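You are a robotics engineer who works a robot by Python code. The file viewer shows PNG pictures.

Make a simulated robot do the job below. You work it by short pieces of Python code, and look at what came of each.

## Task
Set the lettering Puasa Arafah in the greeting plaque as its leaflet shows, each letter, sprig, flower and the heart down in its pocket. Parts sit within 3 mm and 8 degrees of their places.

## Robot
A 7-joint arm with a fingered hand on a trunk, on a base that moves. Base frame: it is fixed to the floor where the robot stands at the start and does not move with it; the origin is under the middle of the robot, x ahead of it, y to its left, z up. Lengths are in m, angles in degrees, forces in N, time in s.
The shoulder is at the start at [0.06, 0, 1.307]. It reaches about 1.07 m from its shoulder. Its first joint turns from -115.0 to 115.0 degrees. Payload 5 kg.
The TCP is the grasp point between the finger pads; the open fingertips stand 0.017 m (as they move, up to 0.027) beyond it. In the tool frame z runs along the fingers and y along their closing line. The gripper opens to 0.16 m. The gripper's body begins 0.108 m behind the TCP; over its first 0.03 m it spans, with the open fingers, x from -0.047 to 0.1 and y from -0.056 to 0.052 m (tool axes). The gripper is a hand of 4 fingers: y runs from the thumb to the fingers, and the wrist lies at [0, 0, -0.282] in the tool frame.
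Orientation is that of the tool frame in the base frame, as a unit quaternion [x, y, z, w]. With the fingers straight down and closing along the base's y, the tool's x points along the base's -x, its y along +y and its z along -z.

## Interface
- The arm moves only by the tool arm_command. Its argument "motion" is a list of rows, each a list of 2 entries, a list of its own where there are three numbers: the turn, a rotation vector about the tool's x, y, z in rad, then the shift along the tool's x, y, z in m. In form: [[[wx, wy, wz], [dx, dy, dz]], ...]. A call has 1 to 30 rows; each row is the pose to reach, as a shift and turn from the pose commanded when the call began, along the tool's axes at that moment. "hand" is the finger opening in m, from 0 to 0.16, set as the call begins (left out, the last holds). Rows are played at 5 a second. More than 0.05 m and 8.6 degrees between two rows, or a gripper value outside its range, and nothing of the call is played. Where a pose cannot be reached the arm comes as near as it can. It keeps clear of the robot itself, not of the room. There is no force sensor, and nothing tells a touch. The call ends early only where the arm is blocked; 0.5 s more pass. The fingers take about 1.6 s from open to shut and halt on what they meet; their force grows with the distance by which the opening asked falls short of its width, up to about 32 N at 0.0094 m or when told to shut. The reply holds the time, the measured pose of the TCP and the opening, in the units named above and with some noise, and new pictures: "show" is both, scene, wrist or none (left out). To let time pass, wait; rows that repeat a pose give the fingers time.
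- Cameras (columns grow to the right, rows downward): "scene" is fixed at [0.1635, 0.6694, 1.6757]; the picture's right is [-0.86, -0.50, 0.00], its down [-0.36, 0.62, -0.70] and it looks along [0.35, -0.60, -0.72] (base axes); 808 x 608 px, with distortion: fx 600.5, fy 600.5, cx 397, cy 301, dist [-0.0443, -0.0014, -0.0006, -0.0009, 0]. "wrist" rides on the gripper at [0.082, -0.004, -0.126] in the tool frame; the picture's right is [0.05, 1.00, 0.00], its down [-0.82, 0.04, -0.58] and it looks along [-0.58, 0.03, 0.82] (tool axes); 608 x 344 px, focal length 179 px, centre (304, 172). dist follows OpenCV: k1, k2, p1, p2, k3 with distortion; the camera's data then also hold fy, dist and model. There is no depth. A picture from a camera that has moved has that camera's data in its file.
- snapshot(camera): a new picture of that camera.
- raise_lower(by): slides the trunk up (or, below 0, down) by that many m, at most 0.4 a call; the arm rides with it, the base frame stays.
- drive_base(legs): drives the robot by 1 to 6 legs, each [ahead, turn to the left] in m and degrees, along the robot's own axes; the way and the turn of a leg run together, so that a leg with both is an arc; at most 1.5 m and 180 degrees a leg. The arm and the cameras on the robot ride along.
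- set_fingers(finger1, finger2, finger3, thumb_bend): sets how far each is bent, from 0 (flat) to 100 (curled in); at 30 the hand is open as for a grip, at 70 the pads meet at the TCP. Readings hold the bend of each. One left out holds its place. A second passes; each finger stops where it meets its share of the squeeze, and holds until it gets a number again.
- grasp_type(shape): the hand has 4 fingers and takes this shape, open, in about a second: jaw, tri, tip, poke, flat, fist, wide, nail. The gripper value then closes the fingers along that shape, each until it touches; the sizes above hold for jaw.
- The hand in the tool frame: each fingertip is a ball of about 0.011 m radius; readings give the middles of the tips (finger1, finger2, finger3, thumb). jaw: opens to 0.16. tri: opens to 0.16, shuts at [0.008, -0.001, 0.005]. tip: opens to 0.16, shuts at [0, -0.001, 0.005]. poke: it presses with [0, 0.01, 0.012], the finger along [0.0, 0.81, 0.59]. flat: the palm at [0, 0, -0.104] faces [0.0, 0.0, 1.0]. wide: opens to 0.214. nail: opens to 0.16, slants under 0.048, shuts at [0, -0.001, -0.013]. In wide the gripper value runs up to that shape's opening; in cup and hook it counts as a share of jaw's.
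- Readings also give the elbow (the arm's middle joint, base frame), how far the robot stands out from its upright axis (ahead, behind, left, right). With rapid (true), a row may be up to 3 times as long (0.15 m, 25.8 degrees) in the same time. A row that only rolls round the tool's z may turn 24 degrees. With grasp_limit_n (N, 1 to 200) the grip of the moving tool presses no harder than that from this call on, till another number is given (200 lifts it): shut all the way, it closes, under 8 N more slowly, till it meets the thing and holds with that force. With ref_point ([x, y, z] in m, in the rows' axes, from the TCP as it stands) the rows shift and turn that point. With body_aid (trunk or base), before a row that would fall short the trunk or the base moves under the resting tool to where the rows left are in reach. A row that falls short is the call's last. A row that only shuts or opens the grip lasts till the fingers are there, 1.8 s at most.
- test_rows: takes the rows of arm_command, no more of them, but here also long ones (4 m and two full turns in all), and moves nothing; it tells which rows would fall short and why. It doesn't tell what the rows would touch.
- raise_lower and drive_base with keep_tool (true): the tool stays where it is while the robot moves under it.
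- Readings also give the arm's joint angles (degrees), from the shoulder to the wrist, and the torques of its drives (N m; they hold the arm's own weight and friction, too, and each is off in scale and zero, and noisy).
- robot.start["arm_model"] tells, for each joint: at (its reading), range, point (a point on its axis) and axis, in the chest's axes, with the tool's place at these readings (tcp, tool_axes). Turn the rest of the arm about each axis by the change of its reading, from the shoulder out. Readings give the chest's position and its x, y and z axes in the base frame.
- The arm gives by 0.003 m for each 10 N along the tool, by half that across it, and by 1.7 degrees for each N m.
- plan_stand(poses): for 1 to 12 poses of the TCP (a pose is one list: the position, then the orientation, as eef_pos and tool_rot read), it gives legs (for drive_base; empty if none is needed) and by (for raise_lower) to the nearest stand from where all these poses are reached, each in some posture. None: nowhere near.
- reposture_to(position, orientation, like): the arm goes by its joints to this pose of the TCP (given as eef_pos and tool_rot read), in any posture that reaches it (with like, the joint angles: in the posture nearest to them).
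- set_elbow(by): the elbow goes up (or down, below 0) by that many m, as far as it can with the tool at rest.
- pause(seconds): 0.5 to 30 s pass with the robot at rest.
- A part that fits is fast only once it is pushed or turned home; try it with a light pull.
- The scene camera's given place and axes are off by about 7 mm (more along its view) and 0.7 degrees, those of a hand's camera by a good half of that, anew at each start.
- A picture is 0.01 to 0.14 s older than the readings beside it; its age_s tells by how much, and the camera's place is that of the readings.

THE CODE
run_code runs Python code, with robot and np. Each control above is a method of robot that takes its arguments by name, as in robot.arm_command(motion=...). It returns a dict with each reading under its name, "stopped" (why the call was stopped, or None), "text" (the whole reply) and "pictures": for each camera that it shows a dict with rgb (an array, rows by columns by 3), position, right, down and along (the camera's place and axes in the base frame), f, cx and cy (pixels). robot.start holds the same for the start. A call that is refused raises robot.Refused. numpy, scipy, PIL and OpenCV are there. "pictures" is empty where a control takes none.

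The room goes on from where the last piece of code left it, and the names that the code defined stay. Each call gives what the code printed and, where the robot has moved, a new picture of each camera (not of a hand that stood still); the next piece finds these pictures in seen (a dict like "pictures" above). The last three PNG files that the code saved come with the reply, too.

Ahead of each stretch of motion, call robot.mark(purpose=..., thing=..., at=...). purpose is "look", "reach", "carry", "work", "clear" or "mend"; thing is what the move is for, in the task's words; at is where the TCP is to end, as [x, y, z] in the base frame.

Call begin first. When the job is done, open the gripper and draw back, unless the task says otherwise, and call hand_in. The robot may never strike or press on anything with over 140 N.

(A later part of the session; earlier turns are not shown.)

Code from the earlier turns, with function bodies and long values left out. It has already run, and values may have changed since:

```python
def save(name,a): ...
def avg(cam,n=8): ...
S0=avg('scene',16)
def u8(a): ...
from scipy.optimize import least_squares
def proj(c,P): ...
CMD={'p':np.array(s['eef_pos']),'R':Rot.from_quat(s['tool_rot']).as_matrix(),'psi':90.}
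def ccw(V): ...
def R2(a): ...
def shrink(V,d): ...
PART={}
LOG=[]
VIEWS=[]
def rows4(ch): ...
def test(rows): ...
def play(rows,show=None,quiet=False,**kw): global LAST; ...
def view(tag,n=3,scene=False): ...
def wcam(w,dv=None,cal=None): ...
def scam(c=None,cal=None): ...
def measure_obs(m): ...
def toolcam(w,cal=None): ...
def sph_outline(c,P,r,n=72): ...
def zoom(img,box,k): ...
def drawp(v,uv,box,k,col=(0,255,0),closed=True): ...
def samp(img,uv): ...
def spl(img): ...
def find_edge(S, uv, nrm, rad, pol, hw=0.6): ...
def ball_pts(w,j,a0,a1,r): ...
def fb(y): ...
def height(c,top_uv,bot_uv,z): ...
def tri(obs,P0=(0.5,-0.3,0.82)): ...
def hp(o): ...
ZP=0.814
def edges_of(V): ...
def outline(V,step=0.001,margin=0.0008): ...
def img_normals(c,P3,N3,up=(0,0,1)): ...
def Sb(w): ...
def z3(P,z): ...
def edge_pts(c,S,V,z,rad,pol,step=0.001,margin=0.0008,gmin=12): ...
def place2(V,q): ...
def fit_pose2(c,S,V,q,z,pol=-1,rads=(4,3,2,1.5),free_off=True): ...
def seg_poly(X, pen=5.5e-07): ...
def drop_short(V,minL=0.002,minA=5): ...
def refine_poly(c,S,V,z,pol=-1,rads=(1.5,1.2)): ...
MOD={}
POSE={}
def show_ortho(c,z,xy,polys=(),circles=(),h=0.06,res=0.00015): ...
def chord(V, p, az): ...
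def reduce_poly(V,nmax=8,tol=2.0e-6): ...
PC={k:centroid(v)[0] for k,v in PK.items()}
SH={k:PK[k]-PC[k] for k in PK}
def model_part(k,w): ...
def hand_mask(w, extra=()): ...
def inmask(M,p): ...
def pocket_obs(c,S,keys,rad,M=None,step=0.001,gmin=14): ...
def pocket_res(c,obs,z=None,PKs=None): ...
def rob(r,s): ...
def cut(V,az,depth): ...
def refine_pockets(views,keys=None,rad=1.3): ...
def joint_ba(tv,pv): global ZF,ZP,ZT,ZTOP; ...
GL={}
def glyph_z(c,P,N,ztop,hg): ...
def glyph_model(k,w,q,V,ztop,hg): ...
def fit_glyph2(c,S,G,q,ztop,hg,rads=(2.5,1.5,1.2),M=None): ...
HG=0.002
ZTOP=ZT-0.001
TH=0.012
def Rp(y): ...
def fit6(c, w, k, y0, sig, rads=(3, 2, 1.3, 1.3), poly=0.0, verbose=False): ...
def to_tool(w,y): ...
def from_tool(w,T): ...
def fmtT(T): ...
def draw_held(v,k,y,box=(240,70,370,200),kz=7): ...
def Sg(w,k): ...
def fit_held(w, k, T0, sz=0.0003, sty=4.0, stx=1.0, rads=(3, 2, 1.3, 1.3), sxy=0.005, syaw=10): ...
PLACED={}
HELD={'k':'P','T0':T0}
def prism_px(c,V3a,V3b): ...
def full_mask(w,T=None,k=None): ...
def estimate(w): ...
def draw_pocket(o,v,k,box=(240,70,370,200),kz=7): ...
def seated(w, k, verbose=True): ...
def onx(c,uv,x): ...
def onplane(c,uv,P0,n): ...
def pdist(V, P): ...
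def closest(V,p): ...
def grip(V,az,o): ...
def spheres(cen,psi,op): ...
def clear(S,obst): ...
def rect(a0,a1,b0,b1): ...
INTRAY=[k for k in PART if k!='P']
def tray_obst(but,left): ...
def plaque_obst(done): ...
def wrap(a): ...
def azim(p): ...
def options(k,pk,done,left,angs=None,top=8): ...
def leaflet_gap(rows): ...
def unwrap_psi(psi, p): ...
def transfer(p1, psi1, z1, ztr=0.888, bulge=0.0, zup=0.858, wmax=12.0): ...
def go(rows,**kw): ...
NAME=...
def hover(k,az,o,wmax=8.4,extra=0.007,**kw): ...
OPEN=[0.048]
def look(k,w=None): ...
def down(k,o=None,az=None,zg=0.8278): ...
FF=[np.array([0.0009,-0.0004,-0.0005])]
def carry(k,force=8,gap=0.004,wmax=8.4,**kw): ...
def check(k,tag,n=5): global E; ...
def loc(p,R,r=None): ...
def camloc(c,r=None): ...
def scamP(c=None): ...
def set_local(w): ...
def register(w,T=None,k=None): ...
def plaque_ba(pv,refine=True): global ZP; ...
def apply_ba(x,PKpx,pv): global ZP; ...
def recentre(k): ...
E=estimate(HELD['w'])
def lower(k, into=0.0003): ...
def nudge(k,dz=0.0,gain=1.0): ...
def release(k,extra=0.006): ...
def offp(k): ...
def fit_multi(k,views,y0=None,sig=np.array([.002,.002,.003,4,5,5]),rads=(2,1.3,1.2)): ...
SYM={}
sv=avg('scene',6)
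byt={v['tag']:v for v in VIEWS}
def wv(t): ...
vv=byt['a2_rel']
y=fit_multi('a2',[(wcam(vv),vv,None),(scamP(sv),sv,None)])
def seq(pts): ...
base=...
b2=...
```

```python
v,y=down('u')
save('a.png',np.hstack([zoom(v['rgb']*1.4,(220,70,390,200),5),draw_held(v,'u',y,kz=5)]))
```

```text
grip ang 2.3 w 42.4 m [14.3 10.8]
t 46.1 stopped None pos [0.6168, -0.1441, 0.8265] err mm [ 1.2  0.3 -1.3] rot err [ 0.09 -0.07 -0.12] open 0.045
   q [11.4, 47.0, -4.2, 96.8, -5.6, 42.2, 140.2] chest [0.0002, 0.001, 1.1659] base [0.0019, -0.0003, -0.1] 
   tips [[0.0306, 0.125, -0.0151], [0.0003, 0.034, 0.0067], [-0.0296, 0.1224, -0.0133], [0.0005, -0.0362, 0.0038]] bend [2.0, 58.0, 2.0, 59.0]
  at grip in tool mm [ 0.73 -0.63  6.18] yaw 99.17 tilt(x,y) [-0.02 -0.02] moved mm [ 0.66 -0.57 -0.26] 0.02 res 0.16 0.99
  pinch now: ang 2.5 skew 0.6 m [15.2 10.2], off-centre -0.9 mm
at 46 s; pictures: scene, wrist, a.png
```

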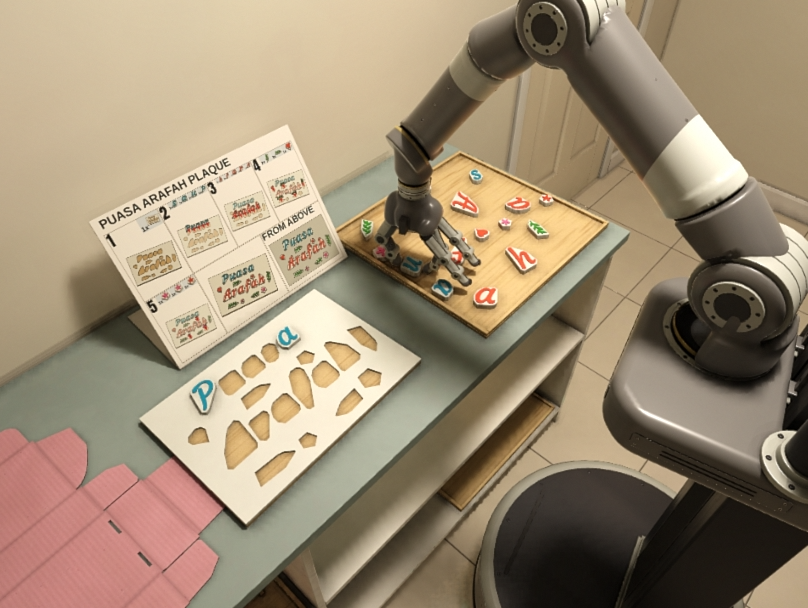

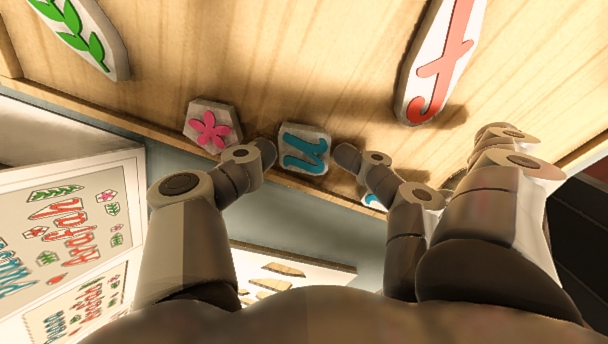

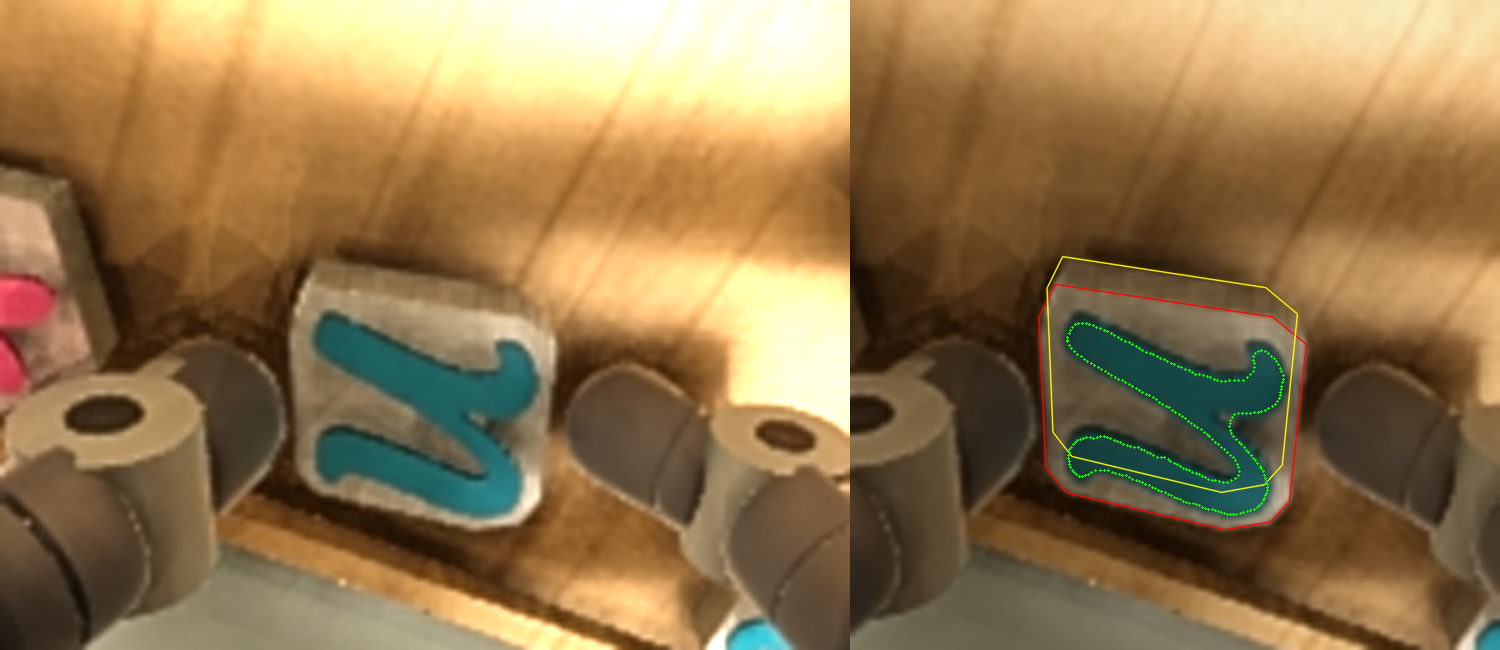

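```python
FF[0]=np.array([0.0007,0.0002,-0.0004])
INTRAY.remove('u'); T0s=HELD['T0']
try: o=carry('u',bulge=0.04,wmax=14.)
except robot.Refused as e:
    print('refused',e); HELD['T0']=T0s; o=carry('u',bulge=0.04,wmax=8.4)
save('a.png',o)
```

```text
rows 39 leaflet gap 0.052 every row is in reach psi 190 -> 531
refused row 6 steps farther than a row can; nothing moved
rows 57 leaflet gap 0.052 every row is in reach psi 190 -> 531
t 58.7 stopped None pos [0.7429, 0.2791, 0.8362] err mm [ 1.7  0.1 -0.9] rot err [ 0.31 -0.19 -0.08] open 0.037
   q [-3.6, 75.5, 46.9, 51.4, -72.4, 81.2, -152.7] chest [0.0012, 0.0003, 1.1642] base [0.0019, -0.0003, -0.1] 
   tips [[0.0292, 0.0943, 0.0056], [0.0, 0.0291, 0.0062], [-0.0302, 0.094, 0.0051], [0.0004, -0.0314, 0.0035]] bend [27.0, 61.0, 27.0, 61.0]
  held d mm [-0.05 -0.33 -0.32] deg [-0.2   0.97  0.58] sd [0.15 0.05 0.25 0.49 0.36 0.22] res 0.18 ok 0.97
  reg dv [-0.09  0.38 -0.42] [ 0.02 -0.09  0.04] res 0.21 n 793 tcp-cmd [ 0.75  0.21 -1.41]
  part off pocket mm [ 0.33 -0.25] yaw -0.66 tilt [-1.1  0.3] bottom over plaque 3.33 lowest 2.88 tips over plaque 4.17
at 59 s; pictures: scene, wrist, a.png
```

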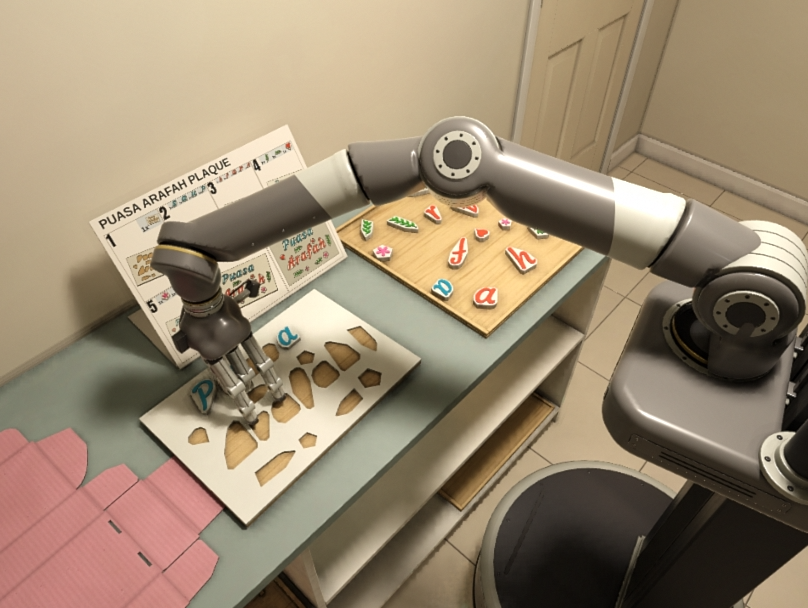

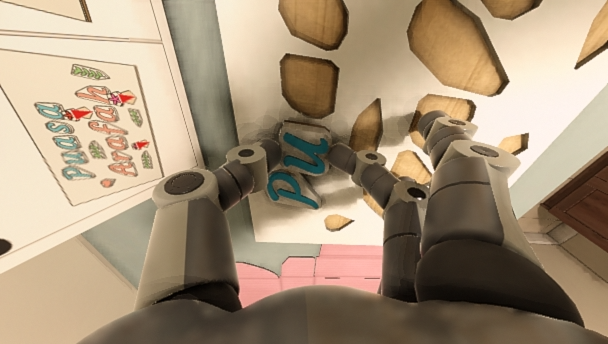

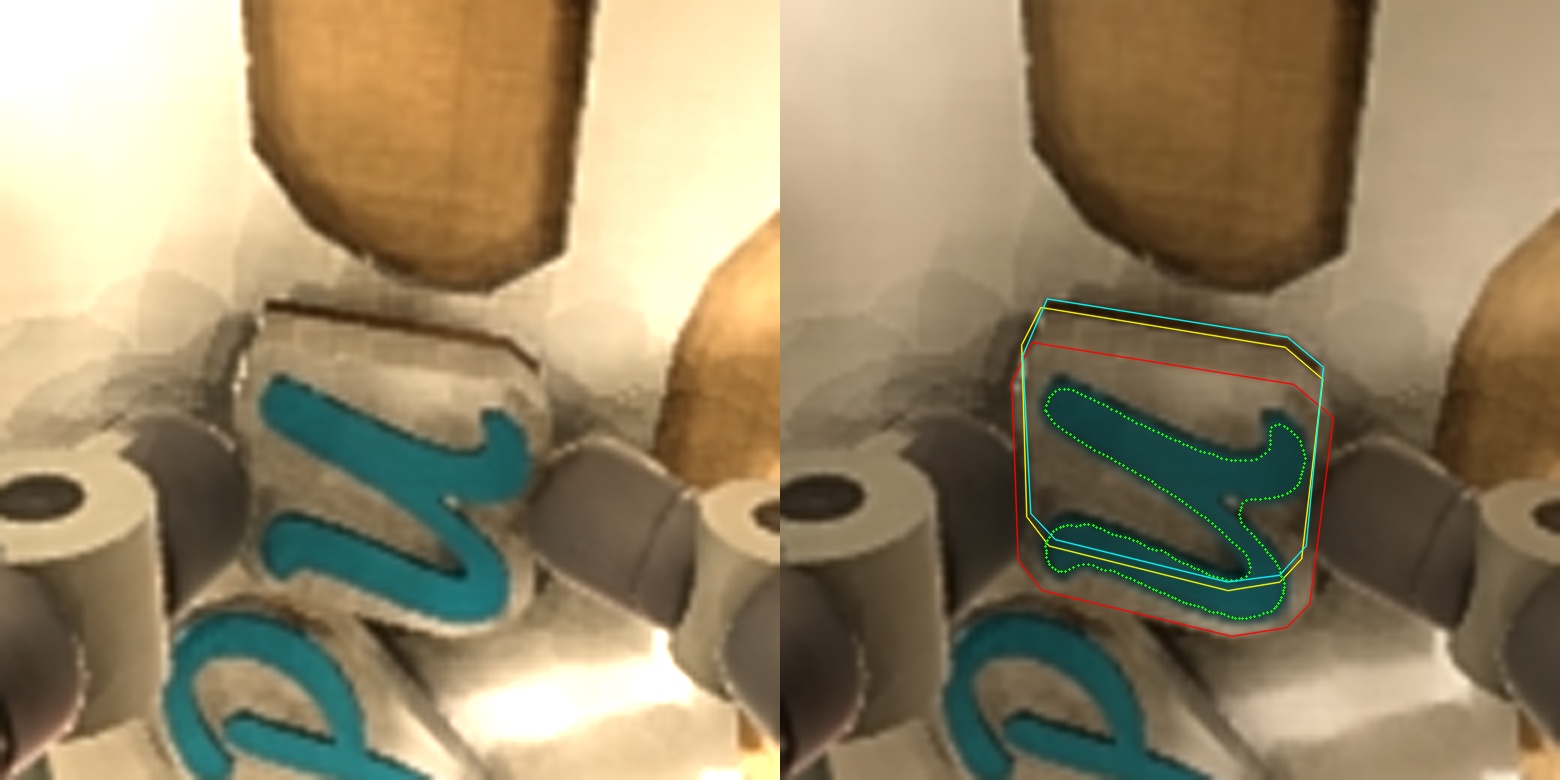

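```python
def misfit(k):
    # how far (mm) the worst corner of the part's bottom is from where it would be when centred
    y=E['y']; B=(z3(MOD[k],-TH)@Rp(y).T+y[:3])[:,:2]; C=MOD[k]@R2(HELD.get('sym',0)).T+PC[k]; n=edges_of(ccw(C))[1]
    return ((B@n.T).max(0)-(C@n.T).max(0)).max()*1000
def setdown(k,tol=0.5,extra=0.006):
    o=lower(k); print('  misfit',round(misfit(k),2))
    for i in range(2):
        if misfit(k)<tol: break
        o=nudge(k,gain=0.7); print('  misfit',round(misfit(k),2))
    if misfit(k)<tol:
        o=np.vstack([o,release(k,extra)]); sv=avg('scene',4); HELD['sv']=sv
    return o
save('a.png',setdown('u'))
```

```text
t 59.5 stopped None pos [0.7428, 0.2792, 0.8349] err mm [ 2.  -0.1  0.4] rot err [ 0.22 -0.26 -0.17] open 0.037
   q [-3.7, 75.7, 46.8, 51.2, -72.4, 81.1, -153.2] chest [0.0011, 0.0004, 1.1642] base [0.0019, -0.0003, -0.1] 
   tips [[0.0292, 0.0943, 0.0056], [0.0, 0.0291, 0.0062], [-0.0302, 0.094, 0.0051], [0.0004, -0.0314, 0.0035]] bend [27.0, 61.0, 27.0, 61.0]
  held d mm [-0.09 -0.3  -0.28] deg [-0.25  1.    0.51] sd [0.15 0.05 0.25 0.49 0.36 0.22] res 0.18 ok 0.98
  reg dv [ 0.34  0.38 -0.62] [ 0.04 -0.09  0.02] res 0.21 n 782 tcp-cmd [ 1.47  0.06 -1.07]
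  part off pocket mm [ 0.7  -0.11] yaw -0.09 tilt [-1.1  0.3] bottom over plaque 1.06 lowest 0.62 tips over plaque 1.95
  misfit 0.72
  held d mm [-0.07 -0.35 -0.29] deg [-0.27  0.95  0.53] sd [0.15 0.05 0.25 0.48 0.36 0.22] res 0.18 ok 0.98
  reg dv [-0.24  0.   -0.35] [ 0.11  0.   -0.03] res 0.2 n 784 tcp-cmd [ 1.19 -0.31 -1.3 ]
  part off pocket mm [-0.03 -0.42] yaw -0.12 tilt [-1.1  0.3] bottom over plaque 0.84 lowest 0.4 tips over plaque 1.71
  misfit 0.46
t 61.2 stopped None pos [0.7431, 0.2791, 0.8336] err mm [ 2.8 -0.2 -0.9] rot err [ 0.15 -0.17 -0.26] open 0.0476
   q [-3.6, 75.6, 46.8, 51.5, -72.4, 81.0, -153.0] chest [0.0011, 0.0004, 1.1642] base [0.0019, -0.0003, -0.1] 
   tips [[0.0292, 0.0943, 0.0056], [0.0001, 0.0348, 0.0067], [-0.0302, 0.094, 0.0051], [0.0009, -0.0368, 0.0034]] bend [27.0, 58.0, 27.0, 58.0]
  reg dv [-0.33 -0.05 -0.28] [ 0.11 -0.01 -0.03] res 0.2 n 782 tcp-cmd [ 1.18 -0.35 -1.09]
  seated? off mm [-0.32 -0.03] top over plaque 7.7 yaw 0.29 tilt [-0.1  0.7] sd [0.04 0.24 0.42 0.21 0.4  0.5 ] 0.15 0.99
at 61 s; pictures: scene, wrist, a.png
```

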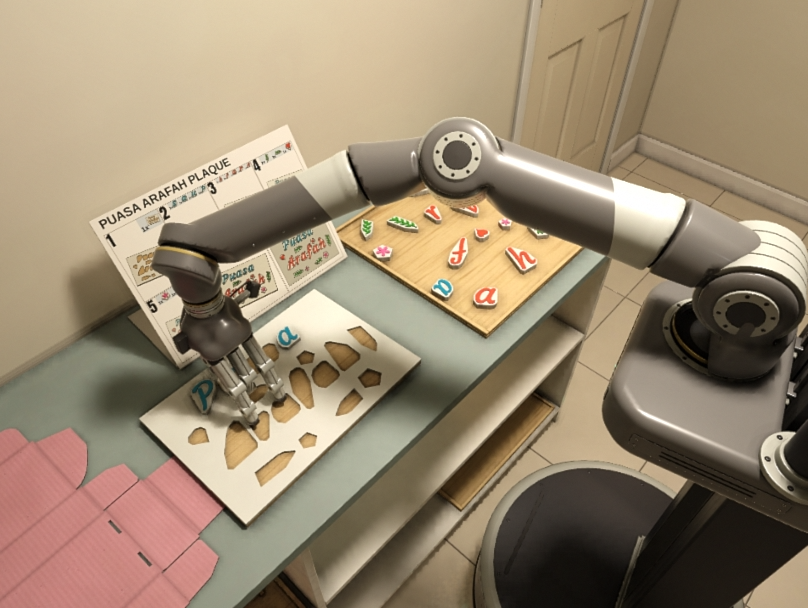

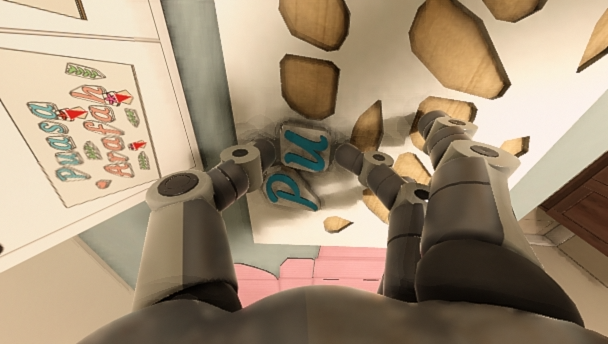

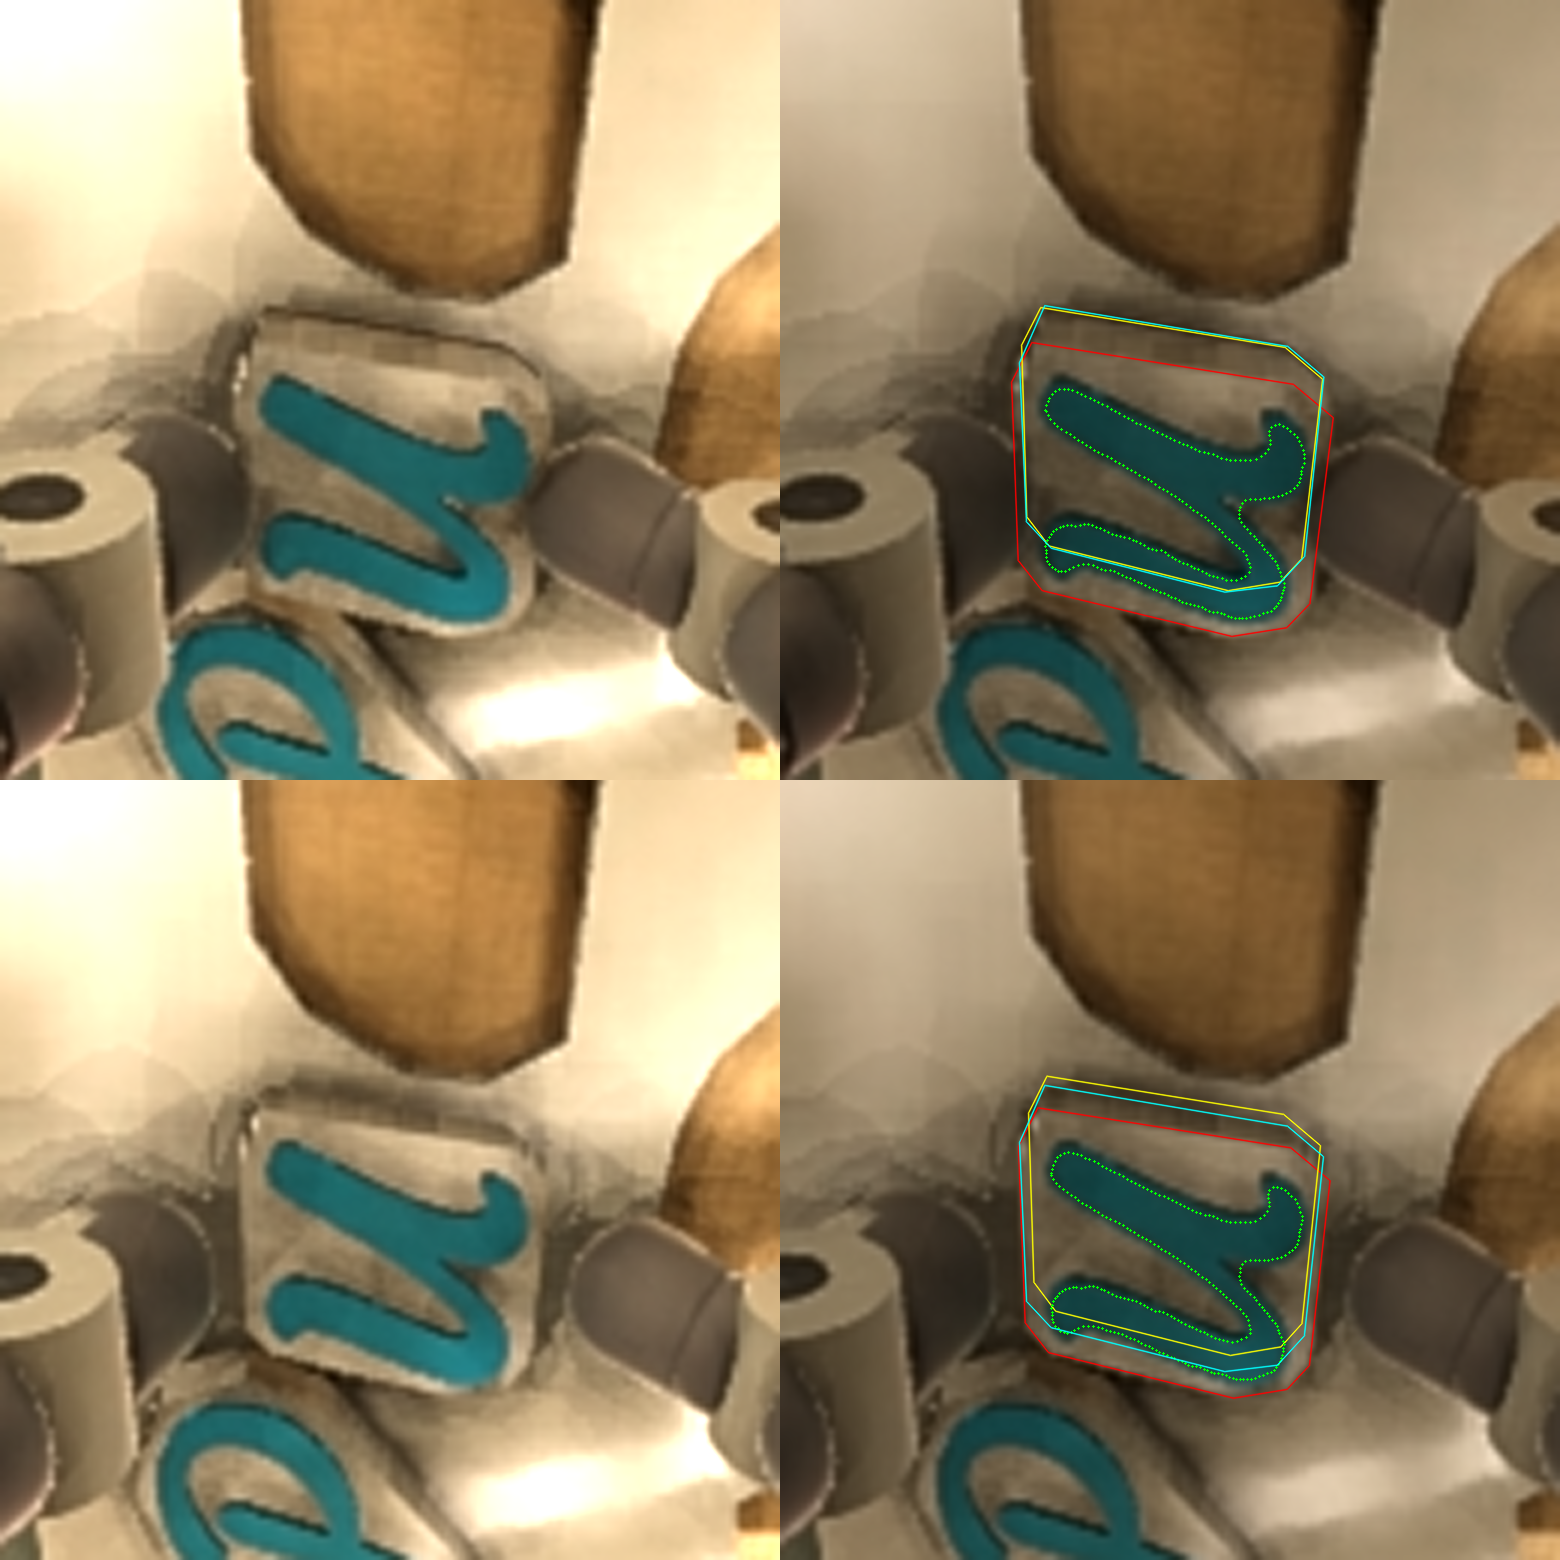

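```python
def lower(k):
    rad=CMD['p'][:2]-[0.06,0]; rad/=np.linalg.norm(rad)
    x_,y_=CMD['p'][:2]+E['d']-0.0005*rad; ps=CMD['psi']+E['dpsi']; z0=CMD['p'][2]; z1=z0-(E['tips']-0.0014)
    dz=z0-z1; rows=[[x_,y_,z0-dz*0.25,ps],[x_,y_,z0-dz*0.65,ps],[x_,y_,z1,ps]] if dz>0.002 else [[x_,y_,z1,ps]]
    r=play(rows,quiet=True); assert not r['stopped']
    return check(k,'_set',n=4)
def brief(r):
    print('t',r['t'],'stopped',r['stopped'],'pos',r['eef_pos'],'open',r['opening'],'q',r['joint angles'],'bend',r['bend'])
def picked_view(v,k,y): return np.hstack([zoom(v['rgb']*1.4,(220,70,390,200),5),draw_held(v,k,y,kz=5)])
w=hover('a1',171,0.0,bulge=0.05)
o=look('a1'); save('a.png',o)
sv=avg('scene',5); 
for k in('P','u','a2'): PLACED[k]=fit_multi(k,[wv([v for v in VIEWS if v['tag']==k+'_rel'][-1])[:2]+(None,),(scamP(sv),sv,None)])
```

```text
rows 30 leaflet gap 0.054 every row is in reach
t 67.6 stopped None pos [0.53, -0.1157, 0.8718] open 0.047 q [38.4, 37.1, 29.2, 115.4, -41.3, 40.9, 6.1] bend [1.0, 58.0, 1.0, 58.0]
a1 pose [   0.5283   -0.1159 -174.6457] vs scene mm [-0.3 -0.3] clearance 0.39 res 0.26 0.17 n 9
  normals [  78.  121.  172. -125. -103.  -28.   -6.   32.   50.] len [13.2 11.1 30.6  7.8 33.   5.2 21.4 14.3 11.5]
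  grip ang 4.3 skew 1.2 w 41.0 m [15.2  6.2] open 48.4 clear (np.float64(0.009485609089587803), 'rim') spare (np.float64(0.004191590259630416), 'rim')
P off mm [-0.53  0.59] top 8.32 yaw -0.02 tilt [-0.2 -0.8] sd [0.18 0.09 0.38 0.12 0.45 0.44] [352, 355]
u off mm [-0.3 -0.1] top 7.8 yaw 0.47 tilt [0.  1.4] sd [0.04 0.06 0.1  0.18 0.35 0.41] [295, 293]
a2 off mm [0.41 0.38] top 8.16 yaw 0.65 tilt [ 0.3 -1.3] sd [0.06 0.03 0.12 0.19 0.44 0.33] [306, 306]
at 68 s; pictures: scene, wrist, a.png
```

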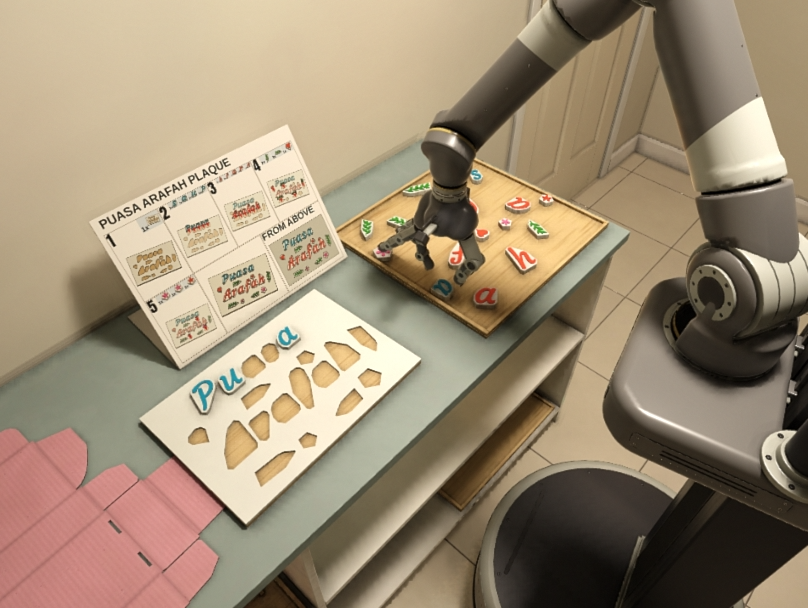

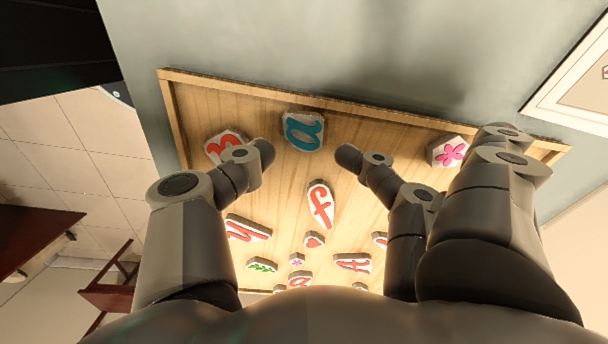

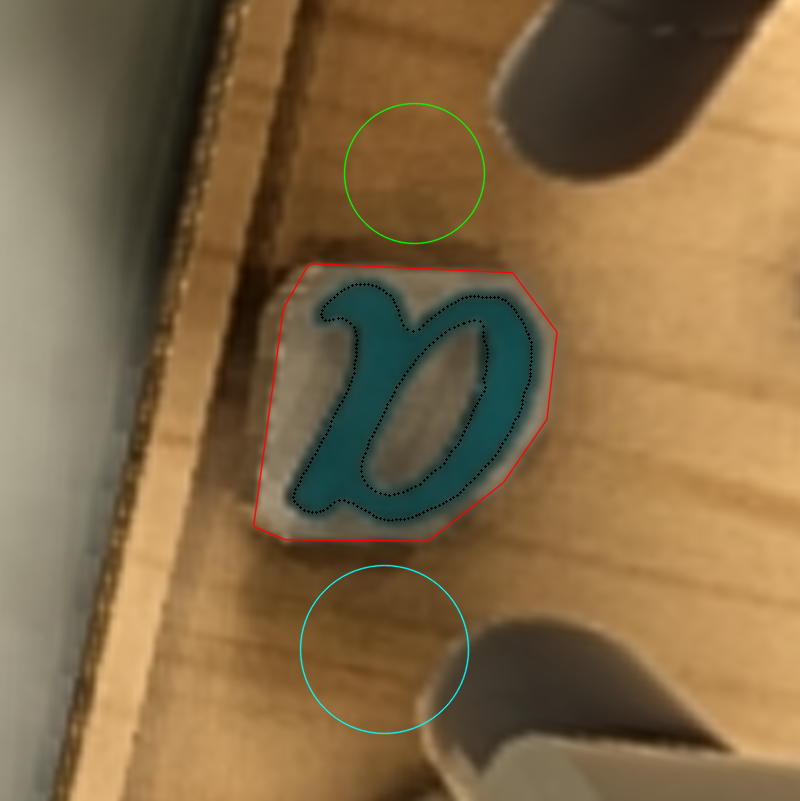

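```python
qg,og,eg=fit_glyph2(wcam(w),Sg(w,'a1'),GL['a2'],POSE['a1'],ZTOP,HG); print(qg,POSE['a1'],((qg-POSE['a1'])*[1e3,1e3,1]).round(2),og,eg)
def rel_pockets(k1,k2):
    P,N,I=outline(SH[k1],0.001,0.001); t,n,L=edges_of(SH[k2])
    return least_squares(lambda y:rob((((place2(P,y)[:,None,:]-SH[k2][None])*n).sum(2).max(1))*1000,0.3),[0,0,0],x_scale=[1e-3,1e-3,1]).x
print((rel_pockets('a2','a1')*[1e3,1e3,1]).round(2))
def merge_pose(k,q):
    # re-express the glyph model for a better estimate q of the part's pose
    q0=POSE[k]; GL[k]=((place2(GL[k][0],q0)-q[:2])@R2(q[2]),GL[k][1]@R2(q0[2]-q[2]).T); POSE[k]=np.array(q); MOD[k]=shrink(SH[k],0.00035)
merge_pose('a1',(qg+POSE['a1'])/2)
v,y=down('a1'); save('a.png',picked_view(v,'a1',y))
```

```text
[   0.52803605   -0.11621874 -174.52807922] [   0.52831563   -0.11587057 -174.64567064] [-0.28 -0.35  0.12] 0.03439740278871898 0.1611332290161324
[-0.   -0.   -0.46]
  grip ang 4.0 w 41.0 m [13.7  6.1]
t 69.0 stopped None pos [0.5287, -0.1147, 0.8266] open 0.047 q [36.5, 42.2, 26.7, 115.0, -45.2, 36.0, 10.3] bend [1.0, 58.0, 1.0, 58.0]
  at grip in tool mm [0.47 0.7  6.05] yaw 98.73 tilt(x,y) [ 0.   -0.01] moved mm [0.65 0.95 0.26] -0.33 res 0.21 1.0
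  pinch now: ang 3.6 skew 1.0 m [14.   5.5], off-centre 0.1 mm
at 69 s; pictures: scene, wrist, a.png
```

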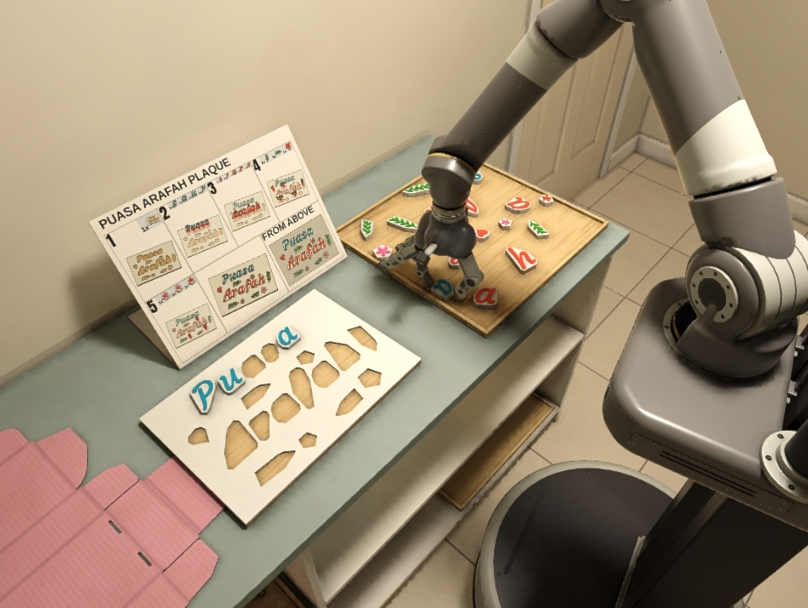

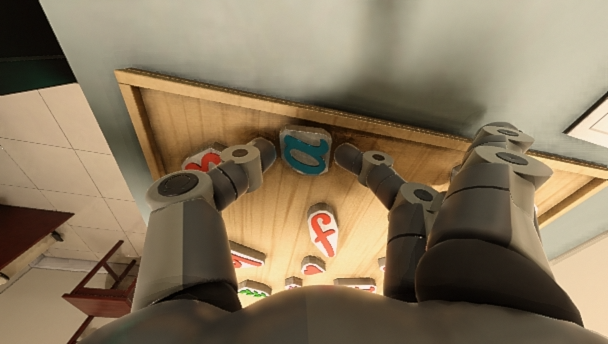

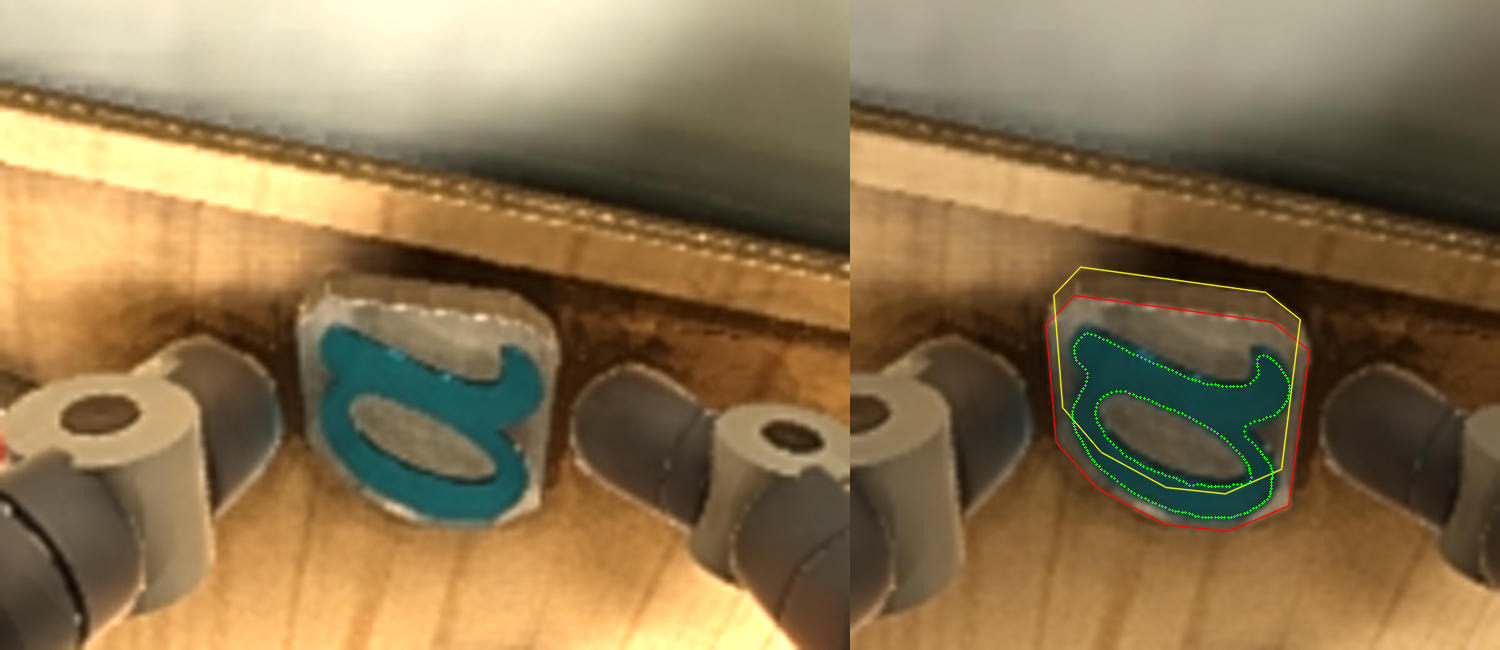

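```python
def deliver(k,extra=0.006,**kw):
    INTRAY.remove(k); o=carry(k,**kw)
    if offp(k)<0.003 and np.abs(E['y'][4:]).max()<4 and abs(E['dpsi'])<3: o=setdown(k,extra=extra)
    save('a.png',o)
deliver('a1',bulge=0.04)
```

```text
rows 35 leaflet gap 0.051 every row is in reach psi 356 -> 531
t 77.4 stopped None pos [0.7344, 0.2314, 0.837] open 0.0 q [2.8, 72.9, 47.7, 59.6, -72.7, 78.3, -151.8] bend [27.0, 71.0, 18.0, 70.0]
  held d mm [-0.49  2.06  0.03] deg [-0.32  4.45 -1.33] sd [0.19 0.1  0.28 0.79 0.83 0.42] res 0.34 ok 0.29
  reg dv [ 0.11  0.39 -0.05] [-0.13  0.05  0.01] res 0.18 n 824 tcp-cmd [ 1.49  0.08 -0.76]
  part off pocket mm [-1.48 -0.39] yaw 1.2 tilt [-4.9  1.3] bottom over plaque 3.71 lowest 1.79 tips over plaque 4.69
at 77 s; pictures: scene, wrist, a.png
```

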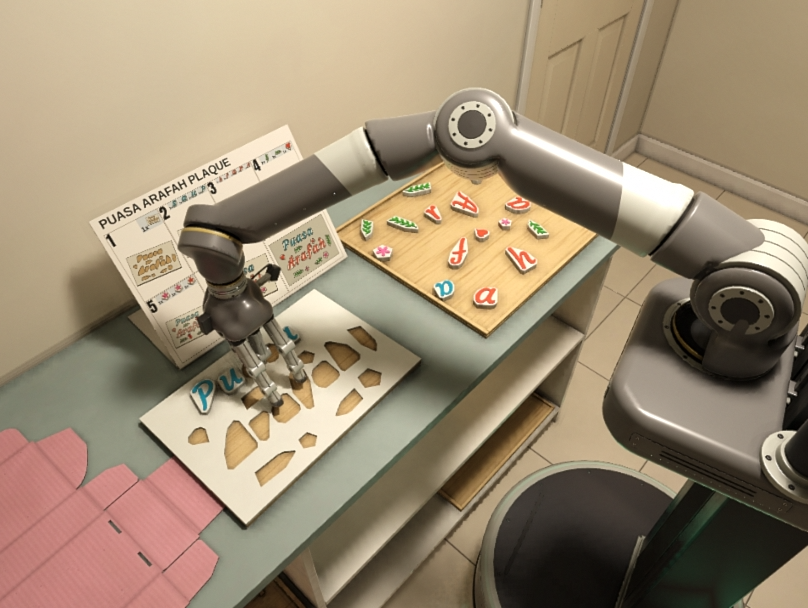

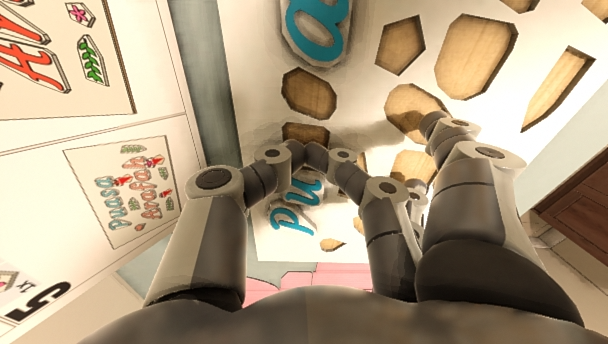

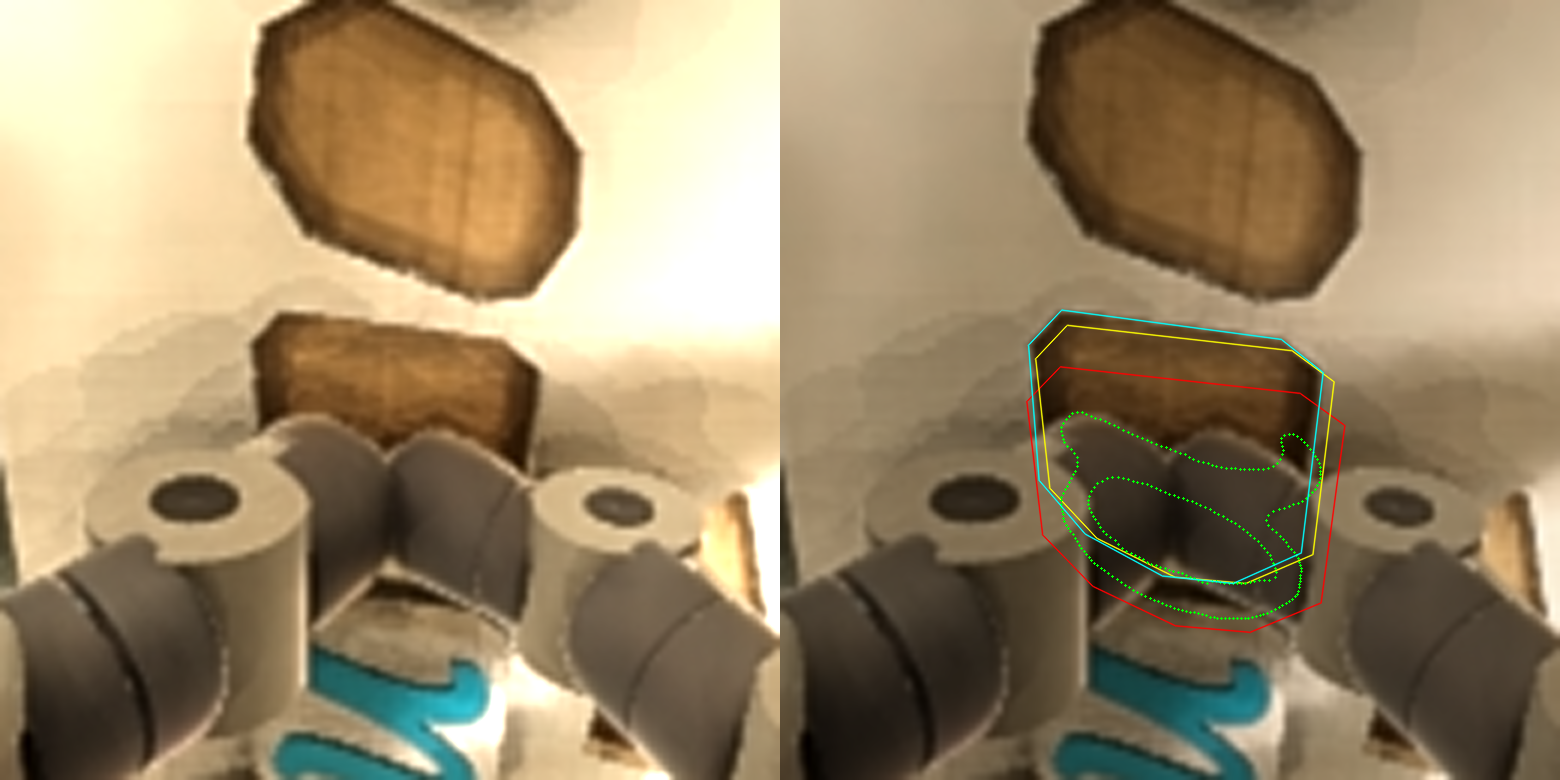

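```python
INTRAY.append('a1')
sv=avg('scene',6)
best=[]
for da in range(-30,31,10):
  for dx in (-0.006,-0.003,0,0.003):
    for dy in (-0.004,0,0.004):
        q,og,eg=fit_glyph2(scam(sv),Sg(sv,'a1'),GL['a1'],POSE['a1']+[dx,dy,da],ZTOP,HG,(2,1.5,1.2)); best.append((eg,tuple(q.round(4))))
best.sort(); print(best[:4],POSE['a1'])
q=np.array(best[0][1])
save('a.png',np.hstack([show_ortho(scam(S0),ZTOP,POSE['a1'][:2],[(place2(MOD['a1'],POSE['a1']),(255,0,0))],h=0.06,res=0.0002),show_ortho(scam(sv),ZTOP,POSE['a1'][:2],[(place2(MOD['a1'],q),(255,0,0))],h=0.06,res=0.0002)]))
for l in LOG[-3:]: print(l[0]['t'],l[0]['opening'],l[0]['bend'],l[1].round(3))
```

```text
[(np.float64(0.3049309260172104), (np.float64(0.5248), np.float64(-0.114), np.float64(-206.3077))), (np.float64(0.34905539291957566), (np.float64(0.5249), np.float64(-0.1142), np.float64(-205.2869))), (np.float64(0.34910395015863305), (np.float64(0.5249), np.float64(-0.1142), np.float64(-205.2227))), (np.float64(0.34991247212161375), (np.float64(0.525), np.float64(-0.1142), np.float64(-205.236)))] [   0.52817584   -0.11604466 -174.58687493]
69.0 0.047 [1.0, 58.0, 1.0, 58.0] [ 0.527 -0.116  0.828]
76.1 0.0 [27.0, 71.0, 18.0, 70.0] [0.728 0.227 0.878]
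77.4 0.0 [27.0, 71.0, 18.0, 70.0] [0.733 0.232 0.837]
at 77 s; pictures: a.png
```

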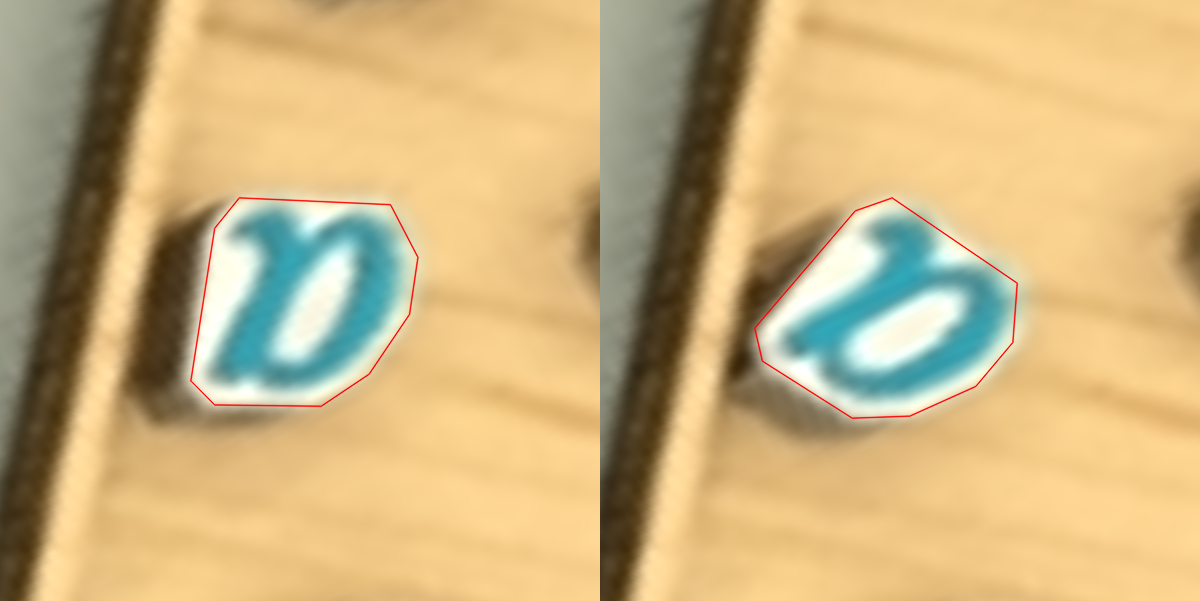

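```python
POSE['a1']=q.copy(); PART['a1']=q.copy()
for az in (165,168,171,174,177):
  for o_ in (-0.004,0,0.002,0.004):
    g=grip(shrink(SH['a1'],0.0003),az,o_); c1=q[:2]+R2(q[2])@g['cen']; S1,sp1=spheres(c1,az+q[2],g['w']+0.006)
    print(az,o_,'ang',round(g['ang'],1),np.round(np.array(g['m'])*1e3,1),round(clear(S1,tray_obst('a1',INTRAY))[0]*1e3,1),end=' | ')
  print()
```

```text
165 -0.004 ang 13.3 [9.4 5.6] -1.1 | 165 0 ang 13.3 [13.4  9.7] -3.9 | 165 0.002 ang 13.3 [14.9  9.6] -5.0 | 165 0.004 ang 13.3 [12.9  7.6] -5.8 | 
168 -0.004 ang 8.7 [11.   3.9] 0.4 | 168 0 ang 8.7 [15.   7.9] -2.7 | 168 0.002 ang 8.7 [13.3  9.9] -4.0 | 168 0.004 ang 8.7 [11.3  9.4] -5.1 | 
171 -0.004 ang 4.0 [12.6  2.1] 2.0 | 171 0 ang 4.0 [13.7  6.1] -1.2 | 171 0.002 ang 4.0 [11.7  8.1] -2.7 | 171 0.004 ang 4.0 [ 9.7 10.1] -4.0 | 
174 -0.004 ang 2.5 [14.2  0.3] 3.6 | 174 0 ang 2.5 [12.1  4.3] 0.3 | 174 0.002 ang 2.5 [10.1  6.3] -1.3 | 174 0.004 ang 2.5 [8.1 8.3] -2.8 | 
177 -0.004 ang 5.2 [14.5  0. ] 5.3 | 177 0 ang 7.2 [10.5  2.6] 1.8 | 177 0.002 ang 7.2 [8.5 4.6] 0.2 | 177 0.004 ang 7.2 [6.5 6.6] -1.4 |
at 77 s; pictures: none, as the robot has not moved
```

```python
_mark=robot.mark
def hover(k,az,o,wmax=8.4,extra=0.007,purpose='reach',**kw):
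    g=grip(shrink(SH[k],0.0003),az,o); q=POSE.get(k,PART[k]); c1=q[:2]+R2(q[2])@g['cen']; psi=unwrap_psi(az+q[2],c1)
    HELD.clear(); HELD.update(k=k,az=az,o=o,op=g['w']+extra,sym=SYM.get(k,0))
    robot.mark(purpose=purpose,thing=NAME[k],at=[c1[0],c1[1],0.828])
    rows=transfer(c1,psi,0.872,wmax=wmax,**kw)
    t=test(rows); g_=leaflet_gap(rows); print('rows',len(rows),'leaflet gap',round(g_,3),t,'psi',round(CMD['psi']),'->',round(psi)); assert t.startswith('every') and g_>0.008
    if abs(HELD['op']-OPEN[0])>0.002:
        # the fingers keep their opening until they are above the set parts
        i=3 if len(rows)<=33 else len(rows)-30
        play(rows[:i],quiet=True); OPEN[0]=HELD['op']; r=play(rows[i:],hand=OPEN[0])
    else: r=play(rows)
    assert not r['stopped']
    w=view(k+'_hover',n=5); wcam(w); HELD['hover']=w
    return w
w=hover('a1',173,-0.003,bulge=0.05,extra=0.006,purpose='mend')
qg,og,eg=fit_glyph2(wcam(w),Sg(w,'a1'),GL['a1'],POSE['a1'],ZTOP,HG,(3,2,1.5,1.2)); G1=GL['a1']
PART['a1']=qg.copy(); o=look('a1'); print('glyph pose',qg,og,eg,((qg-POSE['a1'])*[1e3,1e3,1]).round(2))
save('a.png',o)
```

```text
rows 33 leaflet gap 0.052 every row is in reach psi 531 -> 327
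t 84.9 stopped None pos [0.5227, -0.1156, 0.8697] open 0.0464 q [35.5, 35.5, 25.2, 116.5, -36.3, 38.8, 31.0] bend [2.0, 58.0, 2.0, 59.0]
a1 pose [   0.5247   -0.1149 -204.7522] vs scene mm [-0.1 -0. ] clearance 0.51 res 0.19 0.13 n 9
  normals [ 171. -130. -104.  -62.   -5.   27.   52.   78.  113.] len [30.5  8.4 29.6  6.5 22.3 11.4 14.7 11.7 10.8]
  grip ang 2.1 skew 0.1 w 40.4 m [14.9  2.2] open 47.0 clear (np.float64(0.0038840916470507907), 'rim') spare (np.float64(0.021439779711992762), 'f')
glyph pose [   0.52480482   -0.1148599  -204.72223184] 0.04213968900654428 0.16028362126529522 [0.06 0.04 0.03]
at 85 s; pictures: scene, wrist, a.png
```

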